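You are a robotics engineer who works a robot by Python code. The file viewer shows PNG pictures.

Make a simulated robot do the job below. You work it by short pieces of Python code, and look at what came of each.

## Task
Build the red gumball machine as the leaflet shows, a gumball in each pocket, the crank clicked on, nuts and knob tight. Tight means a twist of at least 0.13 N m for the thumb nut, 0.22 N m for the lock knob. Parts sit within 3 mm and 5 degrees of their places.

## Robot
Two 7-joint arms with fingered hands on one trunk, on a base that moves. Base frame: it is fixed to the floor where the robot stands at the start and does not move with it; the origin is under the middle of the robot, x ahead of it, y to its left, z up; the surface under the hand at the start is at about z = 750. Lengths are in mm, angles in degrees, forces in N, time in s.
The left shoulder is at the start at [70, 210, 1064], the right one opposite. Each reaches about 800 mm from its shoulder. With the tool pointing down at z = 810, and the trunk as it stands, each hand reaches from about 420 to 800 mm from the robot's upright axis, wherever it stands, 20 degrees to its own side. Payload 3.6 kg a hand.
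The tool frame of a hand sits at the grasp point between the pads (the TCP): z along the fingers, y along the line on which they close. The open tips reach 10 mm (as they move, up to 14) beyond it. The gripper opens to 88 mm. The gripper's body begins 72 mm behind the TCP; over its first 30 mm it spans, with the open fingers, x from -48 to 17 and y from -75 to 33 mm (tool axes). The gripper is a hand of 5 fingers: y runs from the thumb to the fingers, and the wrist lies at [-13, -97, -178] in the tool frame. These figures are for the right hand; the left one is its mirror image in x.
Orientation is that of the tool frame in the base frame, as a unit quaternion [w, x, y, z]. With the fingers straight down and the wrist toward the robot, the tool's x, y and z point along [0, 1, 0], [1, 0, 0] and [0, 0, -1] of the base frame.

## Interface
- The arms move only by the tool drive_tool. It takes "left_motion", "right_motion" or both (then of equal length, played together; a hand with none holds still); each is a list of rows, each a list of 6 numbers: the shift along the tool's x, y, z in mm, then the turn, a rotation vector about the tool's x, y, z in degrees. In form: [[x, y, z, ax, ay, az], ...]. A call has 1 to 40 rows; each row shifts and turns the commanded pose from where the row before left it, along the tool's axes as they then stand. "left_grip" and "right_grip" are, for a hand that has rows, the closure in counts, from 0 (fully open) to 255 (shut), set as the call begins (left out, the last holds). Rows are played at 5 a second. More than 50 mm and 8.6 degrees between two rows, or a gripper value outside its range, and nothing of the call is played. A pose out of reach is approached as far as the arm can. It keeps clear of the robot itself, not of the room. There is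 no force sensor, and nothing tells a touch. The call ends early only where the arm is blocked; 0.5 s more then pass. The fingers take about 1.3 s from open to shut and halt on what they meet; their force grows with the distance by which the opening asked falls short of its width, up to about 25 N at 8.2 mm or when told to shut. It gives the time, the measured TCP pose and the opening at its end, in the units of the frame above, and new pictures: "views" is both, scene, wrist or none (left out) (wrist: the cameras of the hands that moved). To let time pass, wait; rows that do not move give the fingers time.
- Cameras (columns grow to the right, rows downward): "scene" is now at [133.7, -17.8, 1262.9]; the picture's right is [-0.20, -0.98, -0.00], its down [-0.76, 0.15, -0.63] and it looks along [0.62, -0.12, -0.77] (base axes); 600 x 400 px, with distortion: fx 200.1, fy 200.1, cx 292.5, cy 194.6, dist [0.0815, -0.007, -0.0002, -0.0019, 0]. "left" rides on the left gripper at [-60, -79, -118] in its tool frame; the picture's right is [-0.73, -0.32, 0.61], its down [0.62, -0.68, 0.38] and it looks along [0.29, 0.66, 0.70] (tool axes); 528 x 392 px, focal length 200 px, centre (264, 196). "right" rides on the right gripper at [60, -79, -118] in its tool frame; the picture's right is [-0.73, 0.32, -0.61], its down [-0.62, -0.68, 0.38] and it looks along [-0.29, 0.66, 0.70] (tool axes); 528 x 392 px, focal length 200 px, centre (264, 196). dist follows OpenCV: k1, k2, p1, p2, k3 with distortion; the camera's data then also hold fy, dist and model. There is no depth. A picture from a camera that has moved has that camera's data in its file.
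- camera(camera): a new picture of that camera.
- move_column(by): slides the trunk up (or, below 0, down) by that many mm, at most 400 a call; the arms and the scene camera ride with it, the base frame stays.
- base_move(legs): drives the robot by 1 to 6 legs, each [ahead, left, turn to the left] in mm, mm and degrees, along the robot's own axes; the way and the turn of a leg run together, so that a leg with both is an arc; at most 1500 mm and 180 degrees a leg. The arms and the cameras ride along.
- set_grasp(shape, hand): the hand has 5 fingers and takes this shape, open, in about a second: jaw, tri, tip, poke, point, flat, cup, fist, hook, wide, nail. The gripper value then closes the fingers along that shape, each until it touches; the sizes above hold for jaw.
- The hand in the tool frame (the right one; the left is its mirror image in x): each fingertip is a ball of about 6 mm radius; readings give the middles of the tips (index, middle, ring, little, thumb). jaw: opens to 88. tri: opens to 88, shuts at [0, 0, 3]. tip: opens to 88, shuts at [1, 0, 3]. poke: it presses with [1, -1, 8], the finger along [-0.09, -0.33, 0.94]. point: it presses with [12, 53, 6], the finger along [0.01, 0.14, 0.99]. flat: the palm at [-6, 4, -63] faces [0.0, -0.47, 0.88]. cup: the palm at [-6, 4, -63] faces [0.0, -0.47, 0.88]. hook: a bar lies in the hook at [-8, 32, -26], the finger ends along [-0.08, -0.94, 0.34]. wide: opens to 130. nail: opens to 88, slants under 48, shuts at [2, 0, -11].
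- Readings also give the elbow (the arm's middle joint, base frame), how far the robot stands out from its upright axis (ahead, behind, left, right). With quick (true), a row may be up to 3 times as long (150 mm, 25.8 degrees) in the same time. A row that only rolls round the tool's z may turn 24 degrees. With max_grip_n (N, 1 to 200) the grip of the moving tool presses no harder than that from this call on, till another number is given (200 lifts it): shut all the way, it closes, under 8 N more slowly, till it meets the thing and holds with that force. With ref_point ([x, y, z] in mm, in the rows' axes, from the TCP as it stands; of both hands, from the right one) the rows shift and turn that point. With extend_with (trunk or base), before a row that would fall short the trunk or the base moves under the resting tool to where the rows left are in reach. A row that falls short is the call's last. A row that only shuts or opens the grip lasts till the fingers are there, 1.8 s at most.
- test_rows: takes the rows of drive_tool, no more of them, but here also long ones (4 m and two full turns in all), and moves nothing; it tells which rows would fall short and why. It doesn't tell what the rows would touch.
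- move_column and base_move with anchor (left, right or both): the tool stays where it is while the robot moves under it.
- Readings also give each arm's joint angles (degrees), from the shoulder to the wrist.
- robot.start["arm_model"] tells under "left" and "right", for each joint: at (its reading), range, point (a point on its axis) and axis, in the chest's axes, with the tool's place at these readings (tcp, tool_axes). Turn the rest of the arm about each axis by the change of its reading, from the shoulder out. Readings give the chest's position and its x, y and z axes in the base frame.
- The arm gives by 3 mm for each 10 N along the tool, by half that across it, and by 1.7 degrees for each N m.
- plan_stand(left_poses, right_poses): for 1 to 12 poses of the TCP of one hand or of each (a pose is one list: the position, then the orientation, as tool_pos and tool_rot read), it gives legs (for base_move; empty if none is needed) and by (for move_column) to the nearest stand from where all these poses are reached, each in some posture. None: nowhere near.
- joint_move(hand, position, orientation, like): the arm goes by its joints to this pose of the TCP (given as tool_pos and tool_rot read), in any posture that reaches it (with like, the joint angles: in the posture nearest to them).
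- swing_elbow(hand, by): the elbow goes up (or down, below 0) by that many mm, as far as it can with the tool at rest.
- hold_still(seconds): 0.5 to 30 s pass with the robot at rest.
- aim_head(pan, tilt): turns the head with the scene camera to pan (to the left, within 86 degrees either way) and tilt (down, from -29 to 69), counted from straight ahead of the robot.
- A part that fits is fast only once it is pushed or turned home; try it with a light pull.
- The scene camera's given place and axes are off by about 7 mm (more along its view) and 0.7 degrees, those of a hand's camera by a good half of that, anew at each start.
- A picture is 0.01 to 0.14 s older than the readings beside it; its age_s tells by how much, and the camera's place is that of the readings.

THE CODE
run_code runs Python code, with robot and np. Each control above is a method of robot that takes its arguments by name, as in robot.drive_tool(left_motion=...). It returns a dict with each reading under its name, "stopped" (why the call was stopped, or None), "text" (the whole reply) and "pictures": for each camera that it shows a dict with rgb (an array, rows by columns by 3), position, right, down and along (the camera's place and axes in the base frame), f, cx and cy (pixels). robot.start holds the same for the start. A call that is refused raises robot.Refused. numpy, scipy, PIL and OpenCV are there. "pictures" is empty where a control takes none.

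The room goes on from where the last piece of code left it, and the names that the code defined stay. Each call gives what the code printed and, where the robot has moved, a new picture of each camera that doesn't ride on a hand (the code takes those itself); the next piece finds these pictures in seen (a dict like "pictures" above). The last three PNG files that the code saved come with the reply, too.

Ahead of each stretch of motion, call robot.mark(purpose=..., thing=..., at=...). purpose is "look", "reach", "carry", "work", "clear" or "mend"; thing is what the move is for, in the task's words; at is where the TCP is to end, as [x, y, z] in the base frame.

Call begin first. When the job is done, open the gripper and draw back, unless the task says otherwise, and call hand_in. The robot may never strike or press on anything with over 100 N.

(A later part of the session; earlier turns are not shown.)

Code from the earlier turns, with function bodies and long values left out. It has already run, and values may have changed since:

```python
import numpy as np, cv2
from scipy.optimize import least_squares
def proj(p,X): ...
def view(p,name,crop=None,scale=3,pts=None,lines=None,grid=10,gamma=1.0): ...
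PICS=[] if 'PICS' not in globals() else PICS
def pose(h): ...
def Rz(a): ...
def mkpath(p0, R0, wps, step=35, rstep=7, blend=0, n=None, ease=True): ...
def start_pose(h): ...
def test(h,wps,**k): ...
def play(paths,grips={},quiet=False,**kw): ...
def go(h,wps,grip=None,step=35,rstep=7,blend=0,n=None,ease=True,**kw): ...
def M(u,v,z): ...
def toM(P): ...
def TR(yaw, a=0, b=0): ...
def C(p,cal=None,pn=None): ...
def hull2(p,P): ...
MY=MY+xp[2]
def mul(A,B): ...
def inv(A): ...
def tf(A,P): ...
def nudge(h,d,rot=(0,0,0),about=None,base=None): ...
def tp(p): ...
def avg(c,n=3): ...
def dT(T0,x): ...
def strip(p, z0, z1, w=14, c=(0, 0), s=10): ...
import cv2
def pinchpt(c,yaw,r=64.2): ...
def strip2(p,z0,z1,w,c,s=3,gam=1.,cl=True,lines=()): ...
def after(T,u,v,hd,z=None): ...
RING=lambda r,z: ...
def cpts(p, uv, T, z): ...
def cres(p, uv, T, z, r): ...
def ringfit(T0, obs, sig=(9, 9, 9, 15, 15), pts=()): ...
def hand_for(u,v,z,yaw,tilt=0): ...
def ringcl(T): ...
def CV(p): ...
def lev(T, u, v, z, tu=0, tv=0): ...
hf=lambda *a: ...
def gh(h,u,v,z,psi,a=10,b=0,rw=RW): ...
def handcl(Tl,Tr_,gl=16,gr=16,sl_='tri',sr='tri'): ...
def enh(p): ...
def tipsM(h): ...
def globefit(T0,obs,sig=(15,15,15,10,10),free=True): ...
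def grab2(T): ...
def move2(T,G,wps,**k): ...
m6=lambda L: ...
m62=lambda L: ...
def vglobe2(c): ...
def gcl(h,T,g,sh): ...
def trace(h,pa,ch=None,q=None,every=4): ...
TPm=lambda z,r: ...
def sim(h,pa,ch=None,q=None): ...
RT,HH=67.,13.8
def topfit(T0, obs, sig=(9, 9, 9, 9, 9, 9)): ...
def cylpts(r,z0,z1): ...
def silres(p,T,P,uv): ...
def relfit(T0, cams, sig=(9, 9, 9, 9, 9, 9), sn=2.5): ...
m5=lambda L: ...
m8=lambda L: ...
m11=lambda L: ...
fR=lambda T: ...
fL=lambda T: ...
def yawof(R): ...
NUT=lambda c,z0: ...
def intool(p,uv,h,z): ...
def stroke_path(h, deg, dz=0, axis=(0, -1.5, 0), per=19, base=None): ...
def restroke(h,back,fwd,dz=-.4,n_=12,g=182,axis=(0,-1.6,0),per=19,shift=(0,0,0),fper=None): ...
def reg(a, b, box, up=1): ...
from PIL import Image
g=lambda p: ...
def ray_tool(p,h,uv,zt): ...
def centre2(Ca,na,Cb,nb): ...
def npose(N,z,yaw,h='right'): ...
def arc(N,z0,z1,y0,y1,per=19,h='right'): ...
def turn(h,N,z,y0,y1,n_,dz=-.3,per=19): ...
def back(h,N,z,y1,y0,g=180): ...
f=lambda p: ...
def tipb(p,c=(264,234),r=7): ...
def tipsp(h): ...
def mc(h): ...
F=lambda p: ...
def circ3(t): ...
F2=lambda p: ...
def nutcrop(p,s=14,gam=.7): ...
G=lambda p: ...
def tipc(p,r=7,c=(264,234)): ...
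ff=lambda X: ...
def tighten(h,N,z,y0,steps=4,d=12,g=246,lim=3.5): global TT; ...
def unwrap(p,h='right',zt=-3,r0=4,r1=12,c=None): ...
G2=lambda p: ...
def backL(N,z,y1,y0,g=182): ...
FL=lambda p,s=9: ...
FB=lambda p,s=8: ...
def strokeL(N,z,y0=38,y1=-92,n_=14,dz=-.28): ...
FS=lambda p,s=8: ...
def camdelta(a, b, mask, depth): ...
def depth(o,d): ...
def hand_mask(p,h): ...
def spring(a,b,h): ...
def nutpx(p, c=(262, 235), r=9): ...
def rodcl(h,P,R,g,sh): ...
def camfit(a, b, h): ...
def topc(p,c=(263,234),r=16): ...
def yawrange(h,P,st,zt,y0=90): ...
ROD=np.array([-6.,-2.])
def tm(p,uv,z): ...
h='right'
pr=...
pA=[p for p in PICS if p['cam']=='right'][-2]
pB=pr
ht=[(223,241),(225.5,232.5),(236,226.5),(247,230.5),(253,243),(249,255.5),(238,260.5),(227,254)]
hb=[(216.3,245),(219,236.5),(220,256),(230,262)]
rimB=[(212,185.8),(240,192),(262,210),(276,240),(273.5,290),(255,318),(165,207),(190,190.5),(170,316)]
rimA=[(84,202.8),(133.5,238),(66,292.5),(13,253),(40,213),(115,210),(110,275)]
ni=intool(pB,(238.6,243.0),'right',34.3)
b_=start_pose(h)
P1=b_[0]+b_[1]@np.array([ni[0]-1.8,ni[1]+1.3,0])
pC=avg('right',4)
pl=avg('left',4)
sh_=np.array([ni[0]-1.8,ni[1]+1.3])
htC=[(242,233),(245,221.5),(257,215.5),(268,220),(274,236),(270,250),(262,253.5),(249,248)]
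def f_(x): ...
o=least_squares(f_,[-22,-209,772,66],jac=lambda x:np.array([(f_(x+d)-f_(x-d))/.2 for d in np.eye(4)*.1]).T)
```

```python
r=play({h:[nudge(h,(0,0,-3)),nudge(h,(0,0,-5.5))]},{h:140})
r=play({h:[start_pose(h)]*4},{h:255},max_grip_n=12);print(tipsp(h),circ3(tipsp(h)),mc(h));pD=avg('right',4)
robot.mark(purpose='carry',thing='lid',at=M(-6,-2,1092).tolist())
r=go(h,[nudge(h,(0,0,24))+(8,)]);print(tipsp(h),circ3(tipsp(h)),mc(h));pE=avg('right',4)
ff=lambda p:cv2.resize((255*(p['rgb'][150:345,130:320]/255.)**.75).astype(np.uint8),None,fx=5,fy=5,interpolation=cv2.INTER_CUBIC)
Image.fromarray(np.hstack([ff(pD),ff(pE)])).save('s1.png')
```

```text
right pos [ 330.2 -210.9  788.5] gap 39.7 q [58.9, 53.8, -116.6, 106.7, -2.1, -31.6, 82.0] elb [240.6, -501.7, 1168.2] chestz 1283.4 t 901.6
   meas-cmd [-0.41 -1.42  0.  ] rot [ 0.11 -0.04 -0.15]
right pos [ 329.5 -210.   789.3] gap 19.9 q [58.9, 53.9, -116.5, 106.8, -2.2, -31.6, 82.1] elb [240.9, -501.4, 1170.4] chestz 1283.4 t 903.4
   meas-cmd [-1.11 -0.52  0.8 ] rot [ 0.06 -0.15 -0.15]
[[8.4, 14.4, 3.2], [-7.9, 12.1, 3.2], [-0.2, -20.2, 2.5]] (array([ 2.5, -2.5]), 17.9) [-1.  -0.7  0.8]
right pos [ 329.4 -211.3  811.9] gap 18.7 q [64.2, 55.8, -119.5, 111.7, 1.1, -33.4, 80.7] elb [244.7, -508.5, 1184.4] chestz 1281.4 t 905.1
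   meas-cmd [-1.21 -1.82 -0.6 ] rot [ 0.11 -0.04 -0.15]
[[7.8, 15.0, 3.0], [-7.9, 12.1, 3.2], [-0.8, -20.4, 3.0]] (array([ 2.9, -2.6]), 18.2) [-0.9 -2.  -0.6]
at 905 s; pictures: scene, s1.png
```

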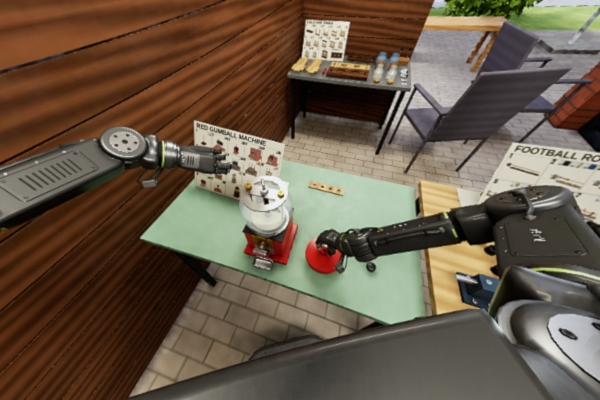

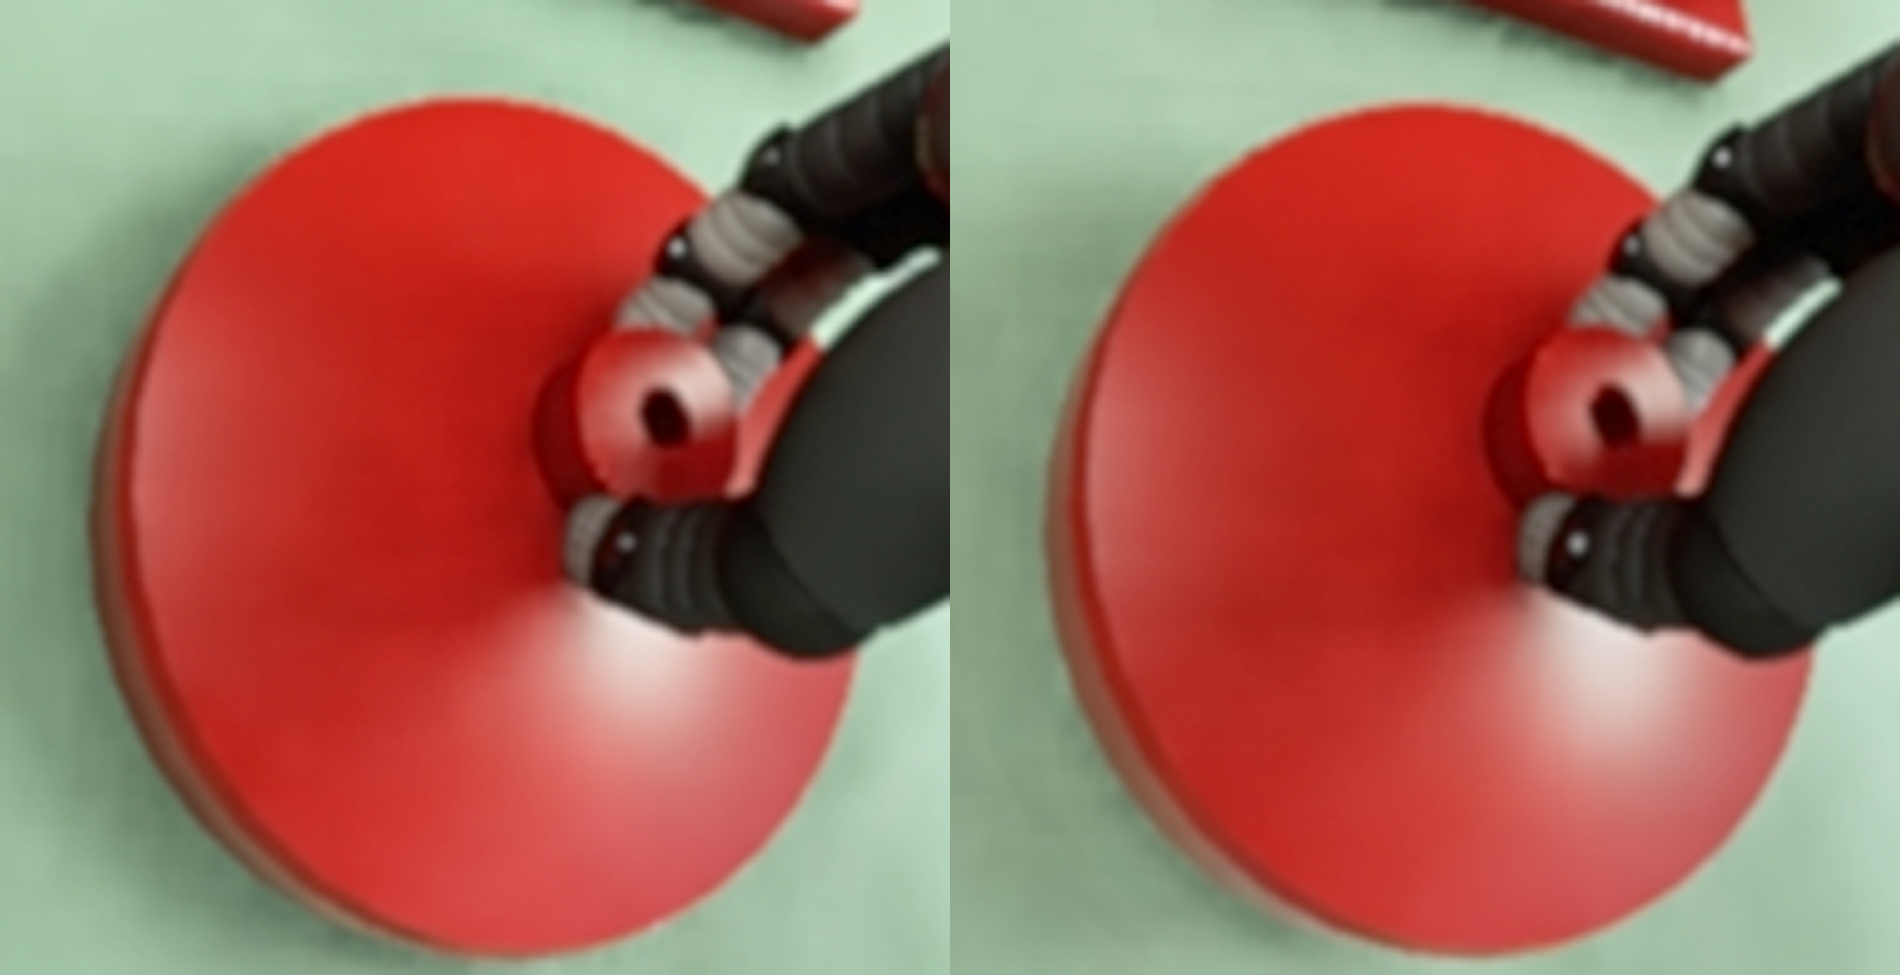

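```python
b_=start_pose(h)
w=[(M(-18,-212,880),TR(57)),(M(5,-200,1090),TR(57)),(M(2,-150,1160),TR(57)),(M(-4,-100,1162),TR(57))]
pa=mkpath(*b_,w,step=32,blend=22);print(len(pa),sim(h,pa)[:3]);t=test(h,w+[(M(-6,-2,1160),TR(57)),(M(-6,-2,1085),TR(57))]);print(t[:100])
print(min(np.hypot(*(toM(P)[:2]-ROD))-66-84 for P,R in pa if P[2]-37<1066))
if t.startswith('every'):
    r=play({h:pa});print(tipsp(h),circ3(tipsp(h)),mc(h));pF=avg('right',5);pl=avg('left',5)
    view(pF,'s1.png',crop=(110,60,340,350),scale=5,gamma=.8);view(pl,'s2.png',crop=(150,40,320,200),scale=8,gamma=.6)
```

```text
15 (8, np.float64(0.3), 8)
every row is in reach
right fingertips at the last pose, as now bent (base frame): [[387.0, 5.0, 108
43.314716406479306
right pos [ 365.  -108.6 1162.8] gap 17.0 q [116.0, 49.8, -107.7, 127.2, 75.4, -57.0, 53.5] elb [272.4, -477.1, 1372.8] chestz 1284.1 t 908.7
   meas-cmd [-1.81 -1.57  0.8 ] rot [ 0.    0.   -0.15]
[[7.7, 14.1, 2.4], [-6.9, 11.4, 4.6], [-0.8, -19.6, 2.9]] (array([ 3.3, -2.7]), 17.4) [-1.5 -1.9  0.8]
at 909 s; pictures: scene, s1.png, s2.png
```

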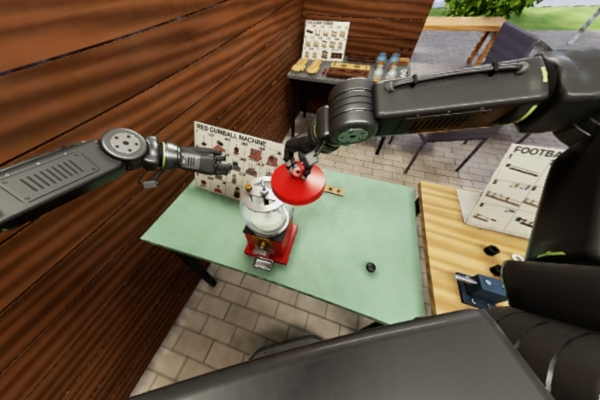

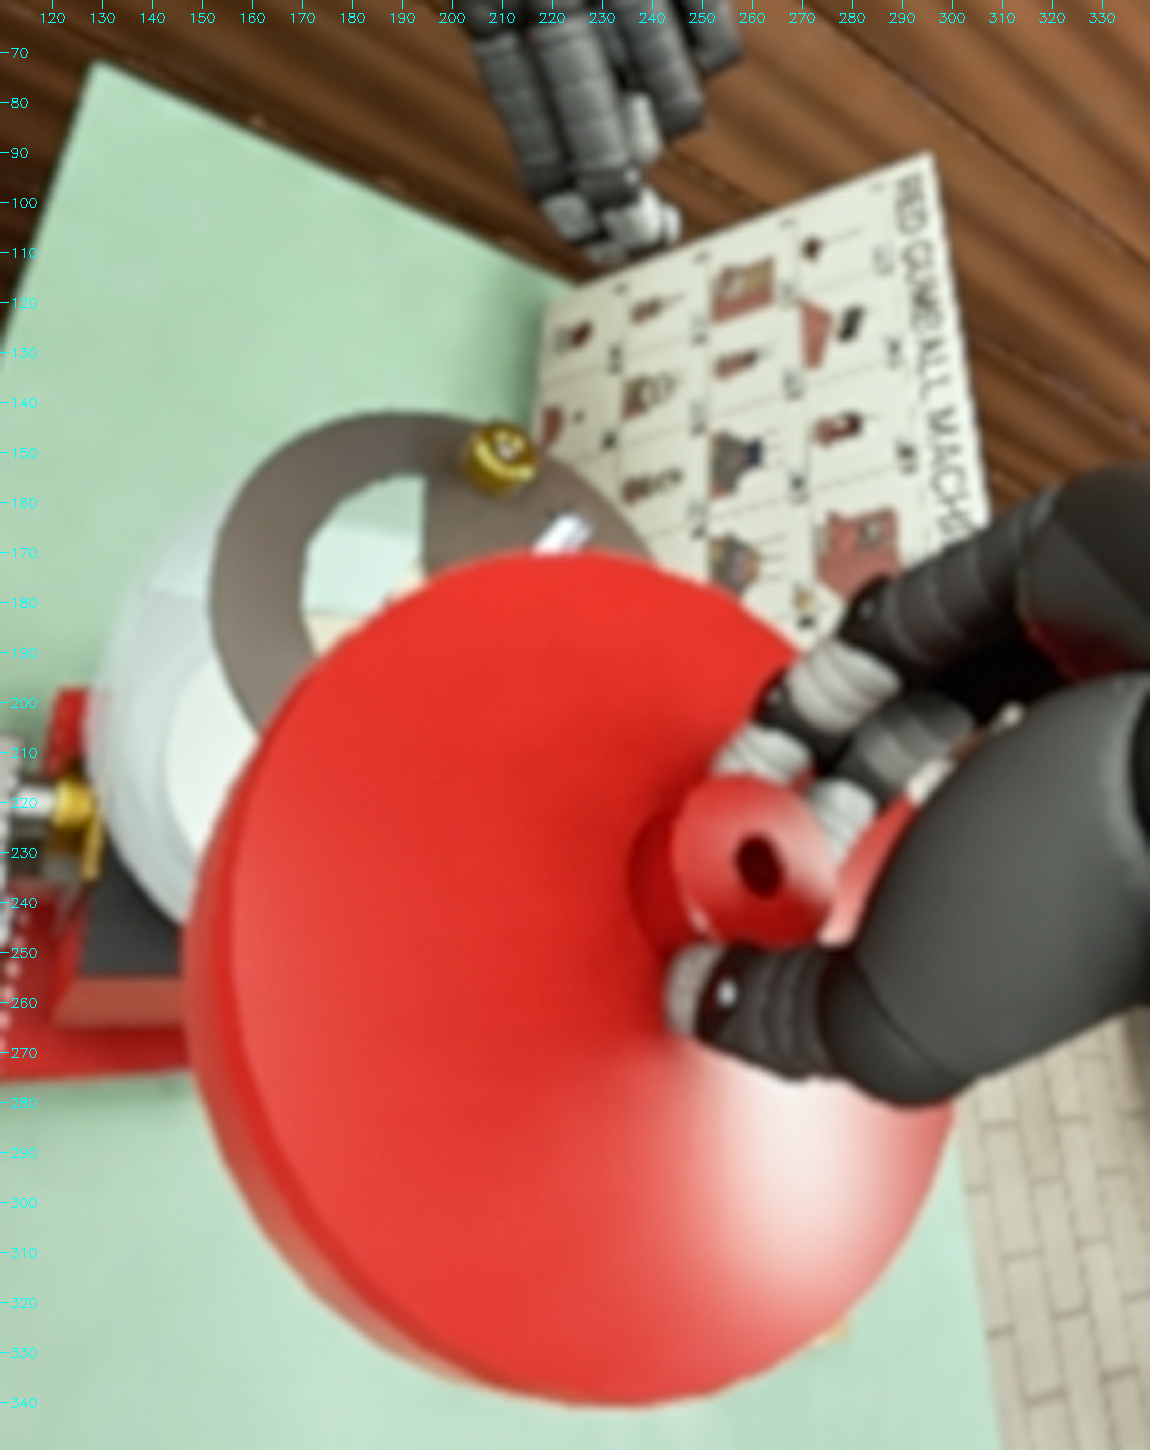

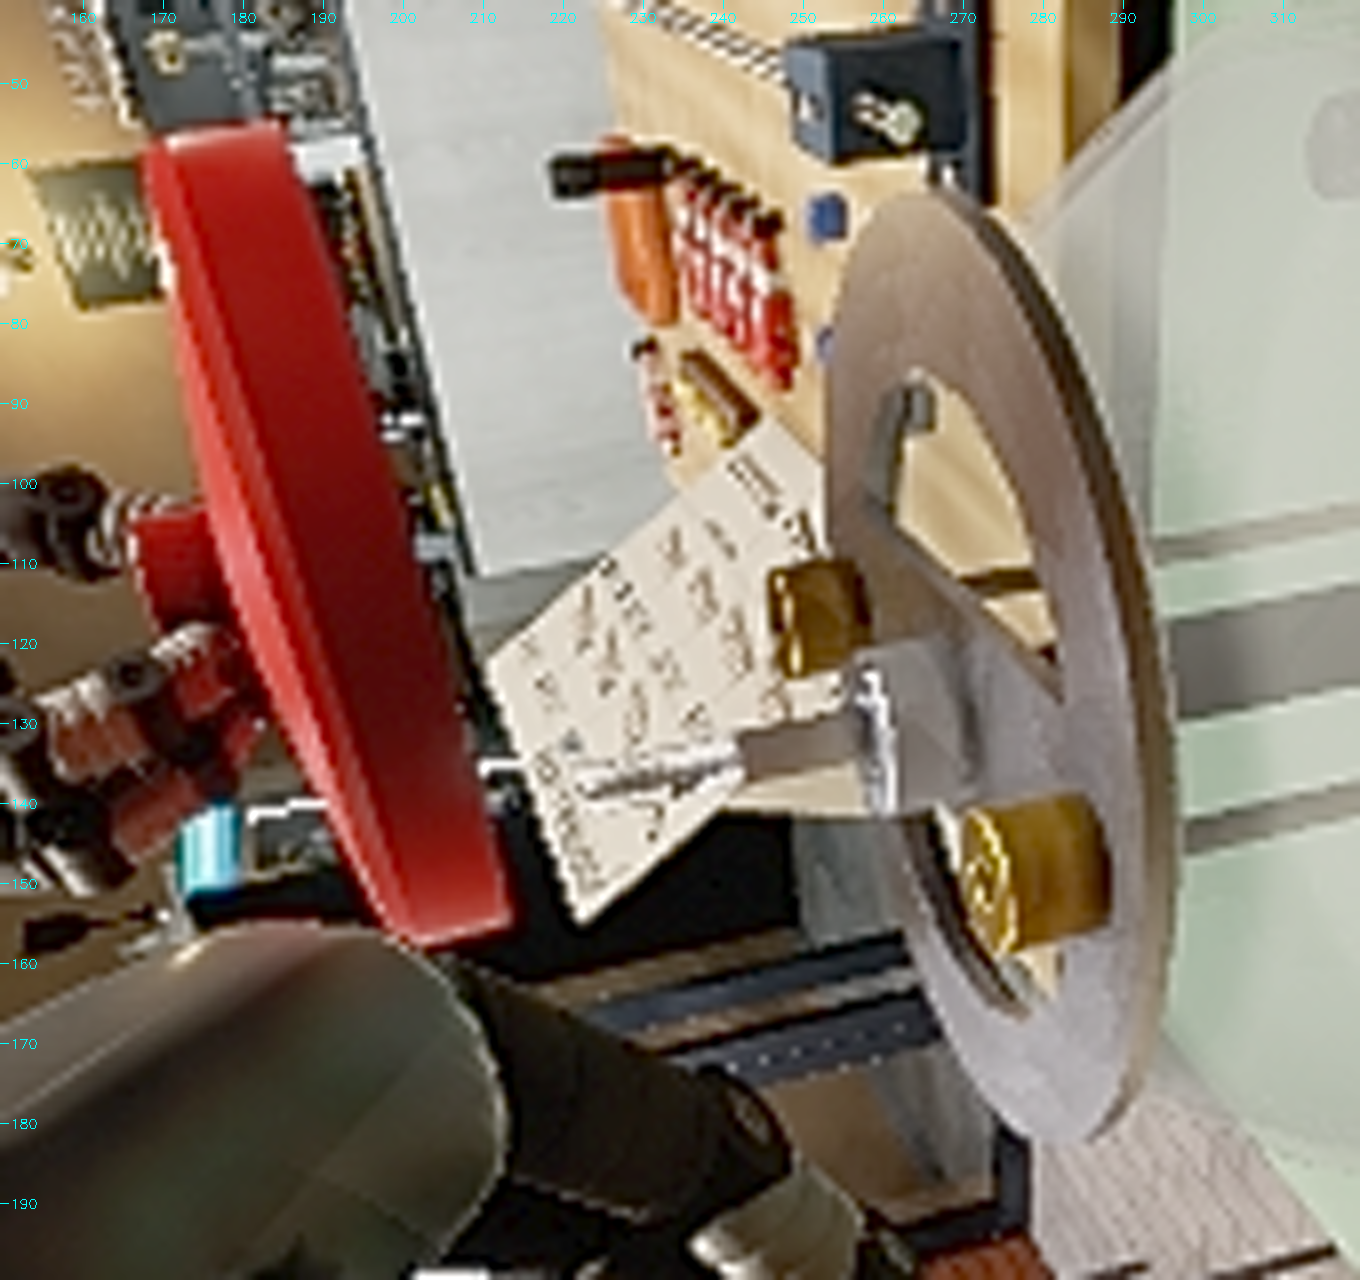

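```python
print(RT)
def lidfit(T0,obs,dims=None,sn=3.):
    # obs: (picture, {'bot','sh','hub': pixels, 'hole': pixel}, {'ring': pixels,'pts':[(pixel,(du,dv,z))]}); lid origin = hub top; machine axis = (0,0) in each camera's own shift
    d0=np.array(dims if dims is not None else [-44.5,66,-22.5,64.3]);ds=np.array([2,1.5,2,1.5])*(1 if dims is None else .05)
    def f(x):
        T=dT(T0,np.r_[x[:5],0]);d=x[5:9];r=[]
        for k,(p,L,m) in enumerate(obs):
            n=Rz(MY)@x[9+3*k:12+3*k];Tn=(T[0]+n,T[1]);Tm=(M(ROD[0],ROD[1],0)+n,Rz(MY))
            for key,zz,rr in(('bot',d[0],d[1]),('sh',d[2],d[3]),('hub',0,14.9)):
                if key in L: r.append(cres(p,L[key],Tn,zz,rr))
            if 'hole' in L: r.append(2*(proj(C(p),Tn[0][None])[0]-L['hole']))
            for q_ in L.get('side',[]):
                P=tf(Tn,np.vstack([RING(d[1],d[0]),RING(d[1]-.5,d[2]-3)]));u_,e_,L_,n_=hull2(C(p),P);r.append(2*(np.array([q_])@n_.T-(u_*n_).sum(1)).max(1))
            if 'ring' in m: r.append(cres(p,m['ring'],Tm,1049.3,RT))
            for q_,X in m.get('pts',[]): r.append(2*(proj(C(p),tf(Tm,np.array([X],float)))[0]-q_))
        return np.r_[np.concatenate(r),x[:5]/15,(d-d0)/ds,x[9:]/sn]
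    n_=9+3*len(obs);x0=np.r_[np.zeros(5),d0,np.zeros(3*len(obs))]
    o=least_squares(f,x0,jac=lambda x:np.array([(f(x+d)-f(x-d))/.1 for d in np.eye(n_)*.05]).T);T=dT(T0,np.r_[o.x[:5],0]);cov=np.linalg.inv(o.jac.T@o.jac)
    print('hub top rel. rod',(toM(T[0])-[ROD[0],ROD[1],0]).round(1),'lean u,v',np.degrees(Rz(-MY)@T[1][:,2])[:2].round(1),'sd',np.sqrt(np.diag(cov))[:5].round(1),'dims',o.x[5:9].round(1),'shifts',o.x[9:].round(1));print(np.round(f(o.x)[:-n_],1));return T,o.x[5:9]
obsF=[(pl,dict(bot=[(185,55.5),(194,80),(201.5,105),(208.5,130),(214,155)],sh=[(169.8,60),(177,85),(184,108),(193,134),(200,155)],side=[(177,55.3),(207,157.5)],hub=[(165.7,105),(169,116)]),
        dict(ring=[(266,63.5),(257,70),(253,90),(284,182.3),(272,173),(290,175),(292,140),(286,105),(275,75)],pts=[((242.2,134.3),(0,0,1082)),((222.8,137.5),(0,0,1105.7))])),
      (pF,dict(sh=[(222,169.3),(245,173),(268,189),(196,175),(175,191),(156.3,240),(159,265),(168,295),(186,322),(235,341),(265,334),(290,310),(300,285)],bot=[(146.3,255),(149,280),(160,305),(180,328)],hole=(261.4,232.7)),
        dict(ring=[(151.5,178),(157,160),(172,146),(190,141.7),(225,157),(238,169),(161,203)],pts=[((224.3,164.8),(0,0,1105.7))]))]
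TL_,DL=lidfit((pose(h)[0]+[0,0,3],Rz(MY)),obsF)
```

```text
67.0
hub top rel. rod [  -6.   -98.4 1165.2] lean u,v [0.9 1.9] sd [0.5 0.9 0.8 0.4 0.5] dims [-44.4  68.4 -21.9  67.3] shifts [ 4.9 -0.5 -0.8  6.5 -0.7 -4.5]
[-0.3  0.3  0.1 -0.  -0.  -1.8  0.1  0.8  0.2 -0.6 -0.3  0.4  0.5  0.1 -0.6 -1.5 -0.6  0.5 -0.9  0.9 -0.  -0.6 -0.9  1.1 -0.9  0.2  1.  -0.7 -0.2 -0.2  1.
  0.6  1.3 -0.7  0.4  0.  -0.7 -1.8 -0.3  2.1  0.2  0.2 -0.1 -0.2  0.3  0.7 -0.4 -0.8  0.2  1.1 -1.2 -0.  -2.4  2.2 -1.1]
at 909 s; pictures: none, as the robot has not moved
```

```python
def lidmove(T,du,dv,dz,tu=0,tv=0):
    # hand pose that shifts the lid and levels it about its hub
    m_=toM(T[0]);Tn=lev(T,m_[0]+du,m_[1]+dv,m_[2]+dz,tu,tv);D_=mul(Tn,inv(T));Pm,Rm=mul(D_,pose(h));b=start_pose(h)
    return (b[0]+Pm-pose(h)[0],D_[1]@b[1]),Tn
Tg,TLn=lidmove(TL_,6.0,98.4,-6)
r=go(h,[Tg],step=26);print(tipsp(h),mc(h));pG=avg('right',5);pl=avg('left',5)
view(pG,'s1.png',crop=(110,140,340,360),scale=6,gamma=.8);view(pl,'s2.png',crop=(150,50,320,215),scale=8,gamma=.6)
```

```text
right pos [ 390.6  -12.7 1156.1] gap 16.9 q [110.4, 31.9, -104.7, 112.4, 71.6, -55.9, 59.1] elb [306.9, -385.2, 1375.7] chestz 1284.8 t 910.6
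   meas-cmd [-0.36 -1.37  0.03] rot [-0.38 -0.07 -0.15]
[[6.9, 14.6, 2.9], [-6.9, 11.4, 4.6], [-1.3, -19.8, 2.5]] [-0.1 -1.4  0. ]
at 911 s; pictures: scene, s1.png, s2.png
```

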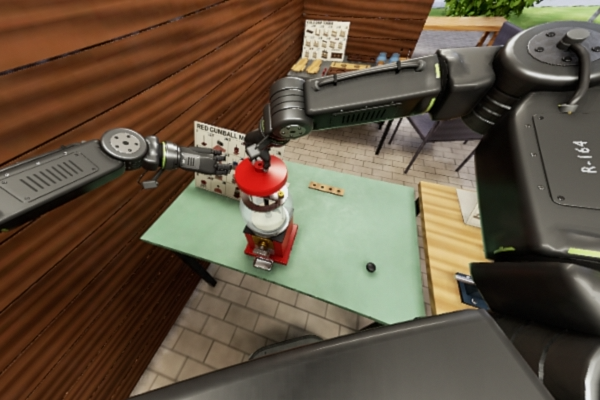

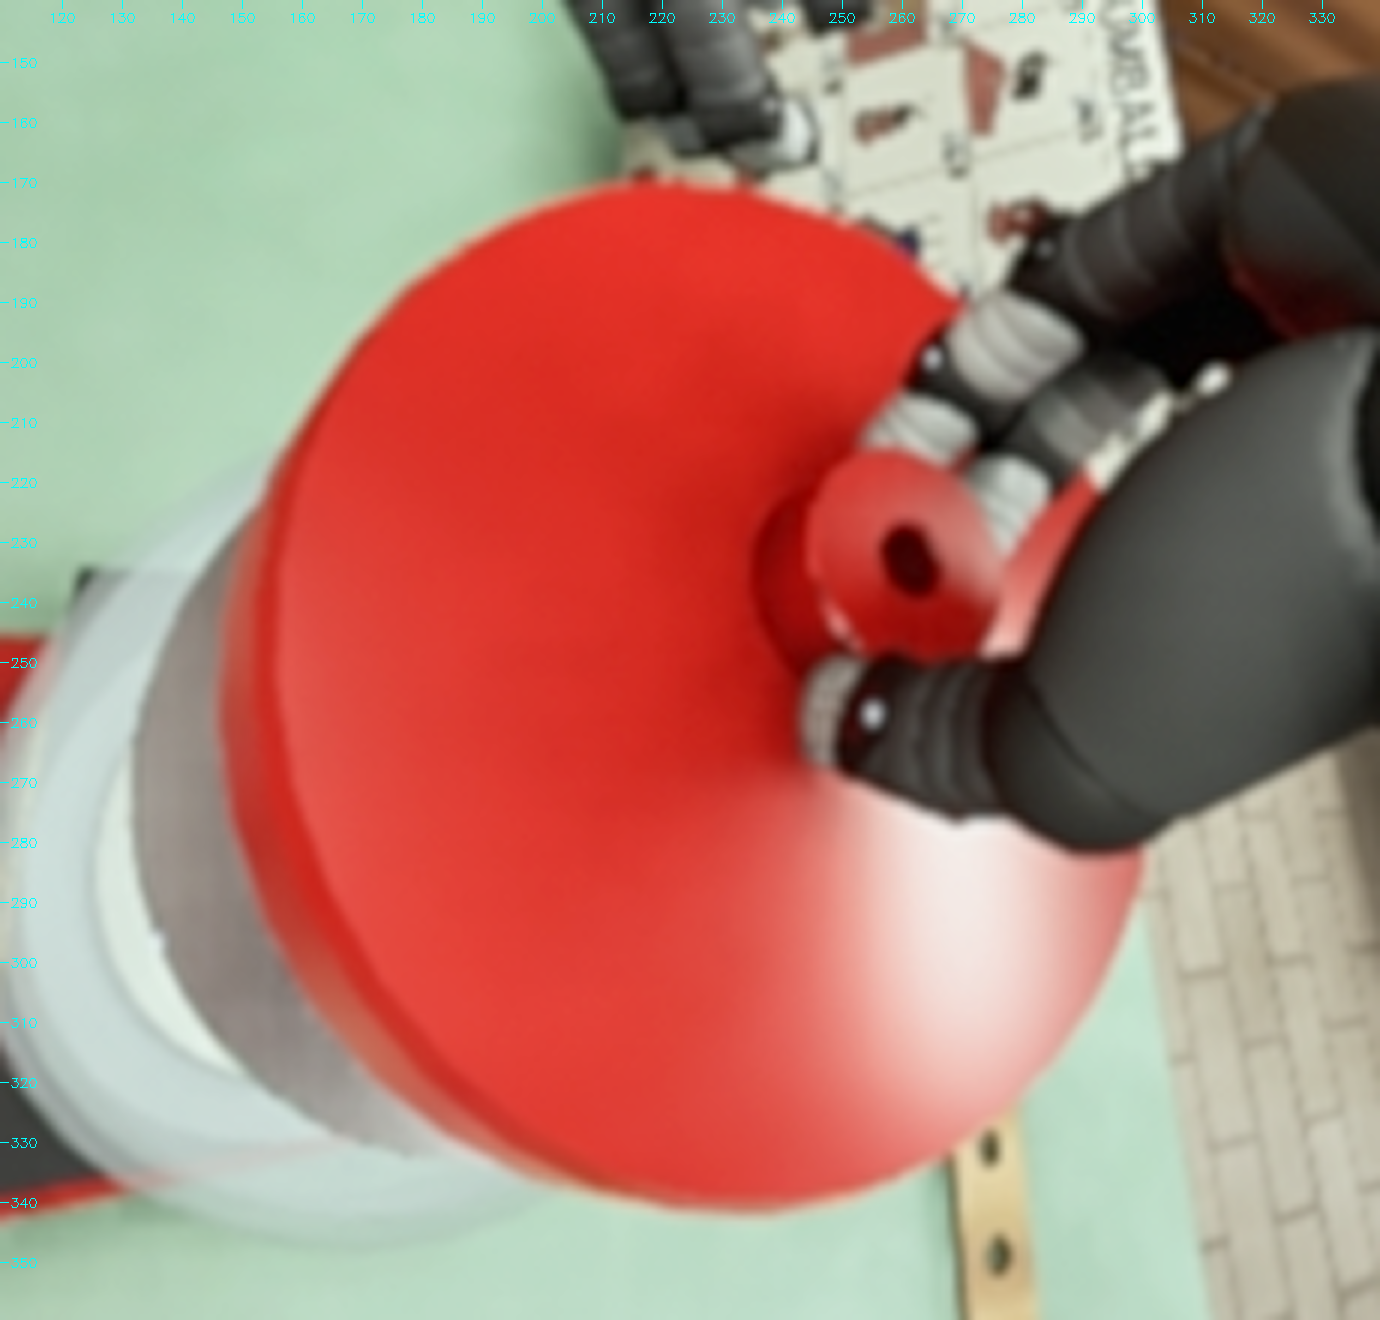

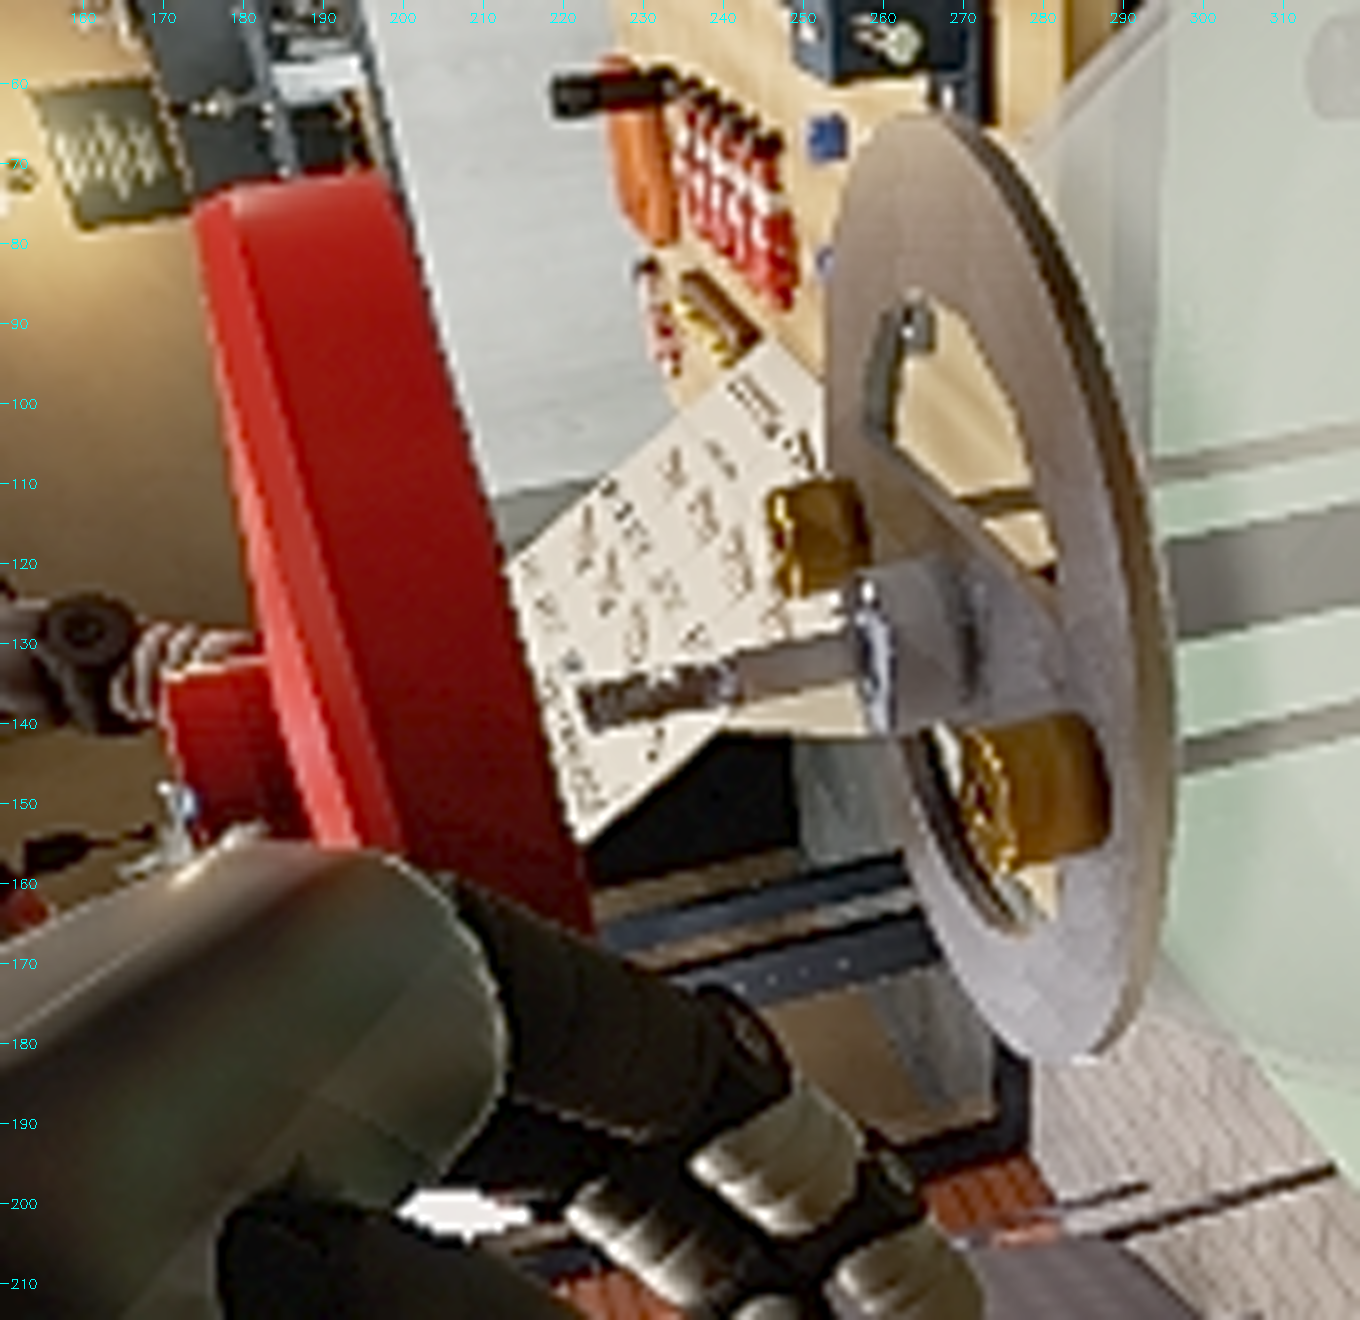

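```python
def lidfit2(Ts,obs,fix=None,sn=4.):
    # Ts: start poses; obs: (pose index, picture, lid features, machine features)
    d0=np.array(fix if fix is not None else [-44.4,68,-24,-20.5,65.5,14.9]);ds=np.array([2,2,2,2,2,.5])*(1 if fix is None else .03);nT=5*len(Ts)
    def f(x):
        d=x[nT:nT+6];r=[]
        for k,(j,p,L,m) in enumerate(obs):
            T=dT(Ts[j],np.r_[x[5*j:5*j+5],0]);n=Rz(MY)@x[nT+6+3*k:nT+9+3*k];Tn=(T[0]+n,T[1]);Tm=(M(ROD[0],ROD[1],0)+n,Rz(MY))
            for key,zz,rr in(('bot',d[0],d[1]),('sk',d[2],d[1]),('sh',d[3],d[4]),('hub',0,d[5])):
                if key in L: r.append(cres(p,L[key],Tn,zz,rr))
            if 'hole' in L: r.append(2*(proj(C(p),Tn[0][None])[0]-L['hole']))
            for key,P in(('side',np.vstack([RING(d[1],d[0]),RING(d[1],d[2])])),('hside',np.vstack([RING(d[5],0),RING(d[5],-13)]))):
                if key in L: u_,e_,L_,n_=hull2(C(p),tf(Tn,P));r.append(1.5*(np.array(L[key])@n_.T-(u_*n_).sum(1)).max(1))
            if 'ring' in m: r.append(cres(p,m['ring'],Tm,1049.3,RT))
            if 'ringb' in m: r.append(cres(p,m['ringb'],Tm,1045,RT))
            for q_,X in m.get('pts',[]): r.append(1.5*(proj(C(p),tf(Tm,np.array([X],float)))[0]-q_))
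        return np.r_[np.concatenate(r),x[:nT]/15,(d-d0)/ds,x[nT+6:]/sn]
    n_=nT+6+3*len(obs);x0=np.r_[np.zeros(nT),d0,np.zeros(3*len(obs))]
    o=least_squares(f,x0,jac=lambda x:np.array([(f(x+d)-f(x-d))/.1 for d in np.eye(n_)*.05]).T);cov=np.sqrt(np.diag(np.linalg.inv(o.jac.T@o.jac)));out=[]
    for j in range(len(Ts)):
        T=dT(Ts[j],np.r_[o.x[5*j:5*j+5],0]);out.append(T);print('hub top rel. rod',(toM(T[0])-[ROD[0],ROD[1],0]).round(1),'lean u,v',np.degrees(Rz(-MY)@T[1][:,2])[:2].round(1),'sd',cov[5*j:5*j+5].round(1))
    print('dims',o.x[nT:nT+6].round(1),'shifts',o.x[nT+6:].round(1));print(np.round(f(o.x)[:-n_],1));return out,o.x[nT:nT+6]
plF=obsF[0][0];mL=dict(ring=[(266,63.5),(257,70),(253,90),(284,182.3),(272,173),(290,173),(291.5,140),(285,105),(274,75)],pts=[((240.5,135),(0,0,1082)),((222.6,137.9),(0,0,1105.7))])
oF=[(0,plF,dict(bot=[(185,55.5),(194,80),(201.5,105),(208.5,130),(214,155)],sk=[(170.5,60),(177.3,85),(184.5,108),(192.5,134),(199.5,155)],side=[(177,55.3),(207,157.5)],hub=[(165.7,105),(169,116)],hside=[(171,103.2)]),mL),(0,pF,obsF[1][1],obsF[1][2])]
oG=[(1,pl,dict(bot=[(198,72.5),(204,90),(211.3,115),(218,140),(224.3,165)],sk=[(179,76),(186,101),(193,126),(199.5,152)],side=[(185,72.3),(195,71.2)],hub=[(170,135),(171.5,143),(173.5,152)],hside=[(175,133),(182,132)]),mL),
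    (1,pG,dict(sh=[(222,169.7),(245,174.5),(268,189.3),(196,175.3),(175,191),(156,245),(158.7,270),(168,297),(186,323),(235,342),(265,334.7),(290,309),(300.3,285)],bot=[(146.2,255),(149.2,280),(160,305),(180,328)],hole=(261.3,233.2)),
     dict(ringb=[(131.5,270),(134,251),(141,236),(152,225.5),(134,290),(143,310),(158,325),(176,332.5)]))]
(TF_,TG_),DL=lidfit2([TL_,TLn],oF+oG)
Image.fromarray(np.hstack([strip(pl,1040,1170,w=80,c=(-1,-2.5),s=6),strip(pG,1000,1130,w=80,c=(0,-2.5),s=6)])).save('s1.png')
```

```text
hub top rel. rod [  -6.5  -98.3 1164.7] lean u,v [0.8 2. ] sd [0.6 0.9 0.8 0.4 0.5]
hub top rel. rod [   0.1   -0.3 1158.9] lean u,v [-0.5  0.4] sd [0.6 0.6 0.8 0.4 0.5]
dims [-44.1  68.1 -24.4 -21.7  67.1  15.3] shifts [ 5.4 -0.8 -0.3  6.8 -0.8 -3.8  5.3  0.  -0.1  6.1  1.8 -3.6]
[-0.1  0.4  0.3  0.1 -0.2 -0.5  0.6  0.4 -0.2 -0.6  0.1  0.4  0.3  0.3  1.   0.1 -1.7 -0.9  0.5 -1.4  0.7  0.1 -0.8 -1.   2.8 -1.2 -0.1  0.7 -0.6 -0.1 -0.1
  1.1  0.7  1.3 -0.7  0.4 -0.  -0.8 -1.9 -0.3  2.1  0.2  0.  -0.2 -0.4 -0.1  0.7 -0.1 -0.6  0.2  0.9 -1.6 -0.4 -2.   2.3 -1.1 -0.3 -0.2 -0.1  0.   0.1 -1.4
  0.2  0.8  1.8  0.4  0.6 -0.2  0.1 -0.2  0.4 -0.   0.4 -1.8 -1.   0.3 -1.6  0.7  0.3 -0.6 -0.7  2.5 -0.9 -0.4  1.  -0.5 -0.5 -0.4  0.6  0.7  0.2 -0.9  0.5
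  0.2 -1.  -1.1 -0.   2.1  0.4  0.  -1.4 -0.7 -0.2  0.4 -0.4  0.8  1.  -0.9 -0.8 -0.4  0.3  0.5]
left right of the strip = [-0.92 -0.39  0.  ] x=0 at px 480
right right of the strip = [ 0.36 -0.93  0.  ] x=0 at px 480
at 911 s; pictures: s1.png
```

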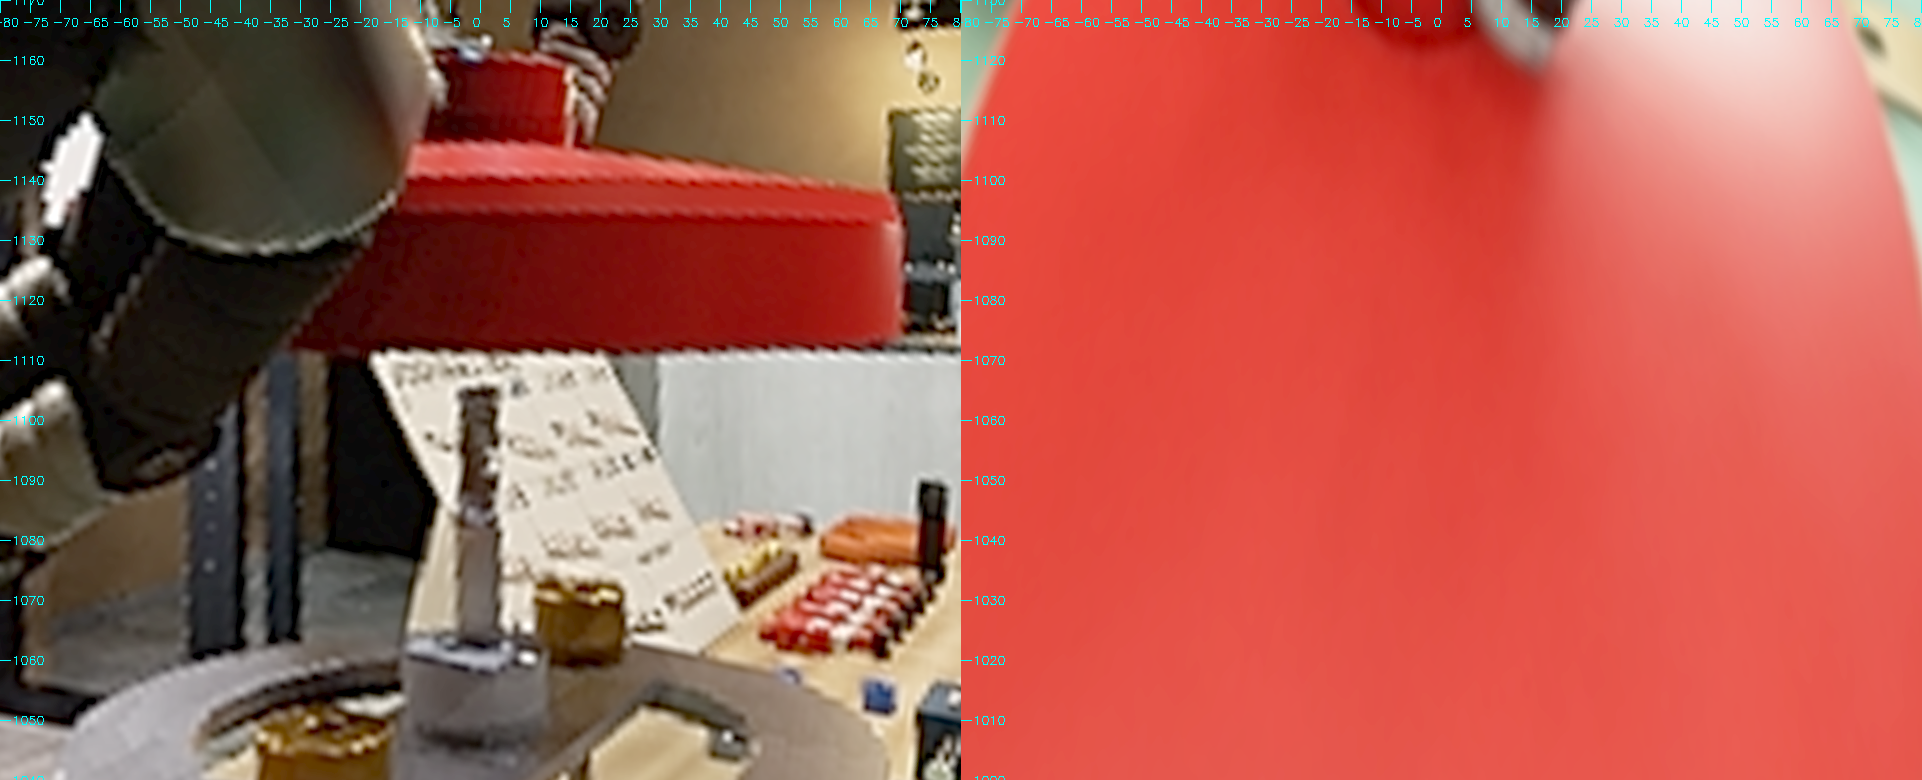

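```python
Tg,TLn=lidmove(TG_,-.1,.3,-28)
r=go(h,[Tg+(7,)]);print(tipsp(h),mc(h));pH=avg('right',5);pl=avg('left',5)
view(pH,'s2.png',crop=(110,140,340,360),scale=6,gamma=.8)
Image.fromarray(strip(pl,1030,1145,w=80,c=(-1,-2.5),s=10)).save('s1.png')
print('lid in hand moved by',reg(pG,pH,(236,215,262,246)))
```

```text
right pos [ 389.9  -11.4 1128.9] gap 16.9 q [107.0, 32.1, -105.9, 113.2, 66.2, -54.4, 61.9] elb [312.2, -387.1, 1354.8] chestz 1284.8 t 912.8
   meas-cmd [-0.99 -0.41  0.88] rot [-0.22 -0.36 -0.04]
[[6.9, 14.6, 2.9], [-6.9, 11.5, 3.5], [1.3, -19.7, 2.9]] [-0.9 -0.6  0.9]
left right of the strip = [-0.92 -0.39  0.  ] x=0 at px 800
lid in hand moved by [-0.76 -0.07]
at 913 s; pictures: scene, s2.png, s1.png
```

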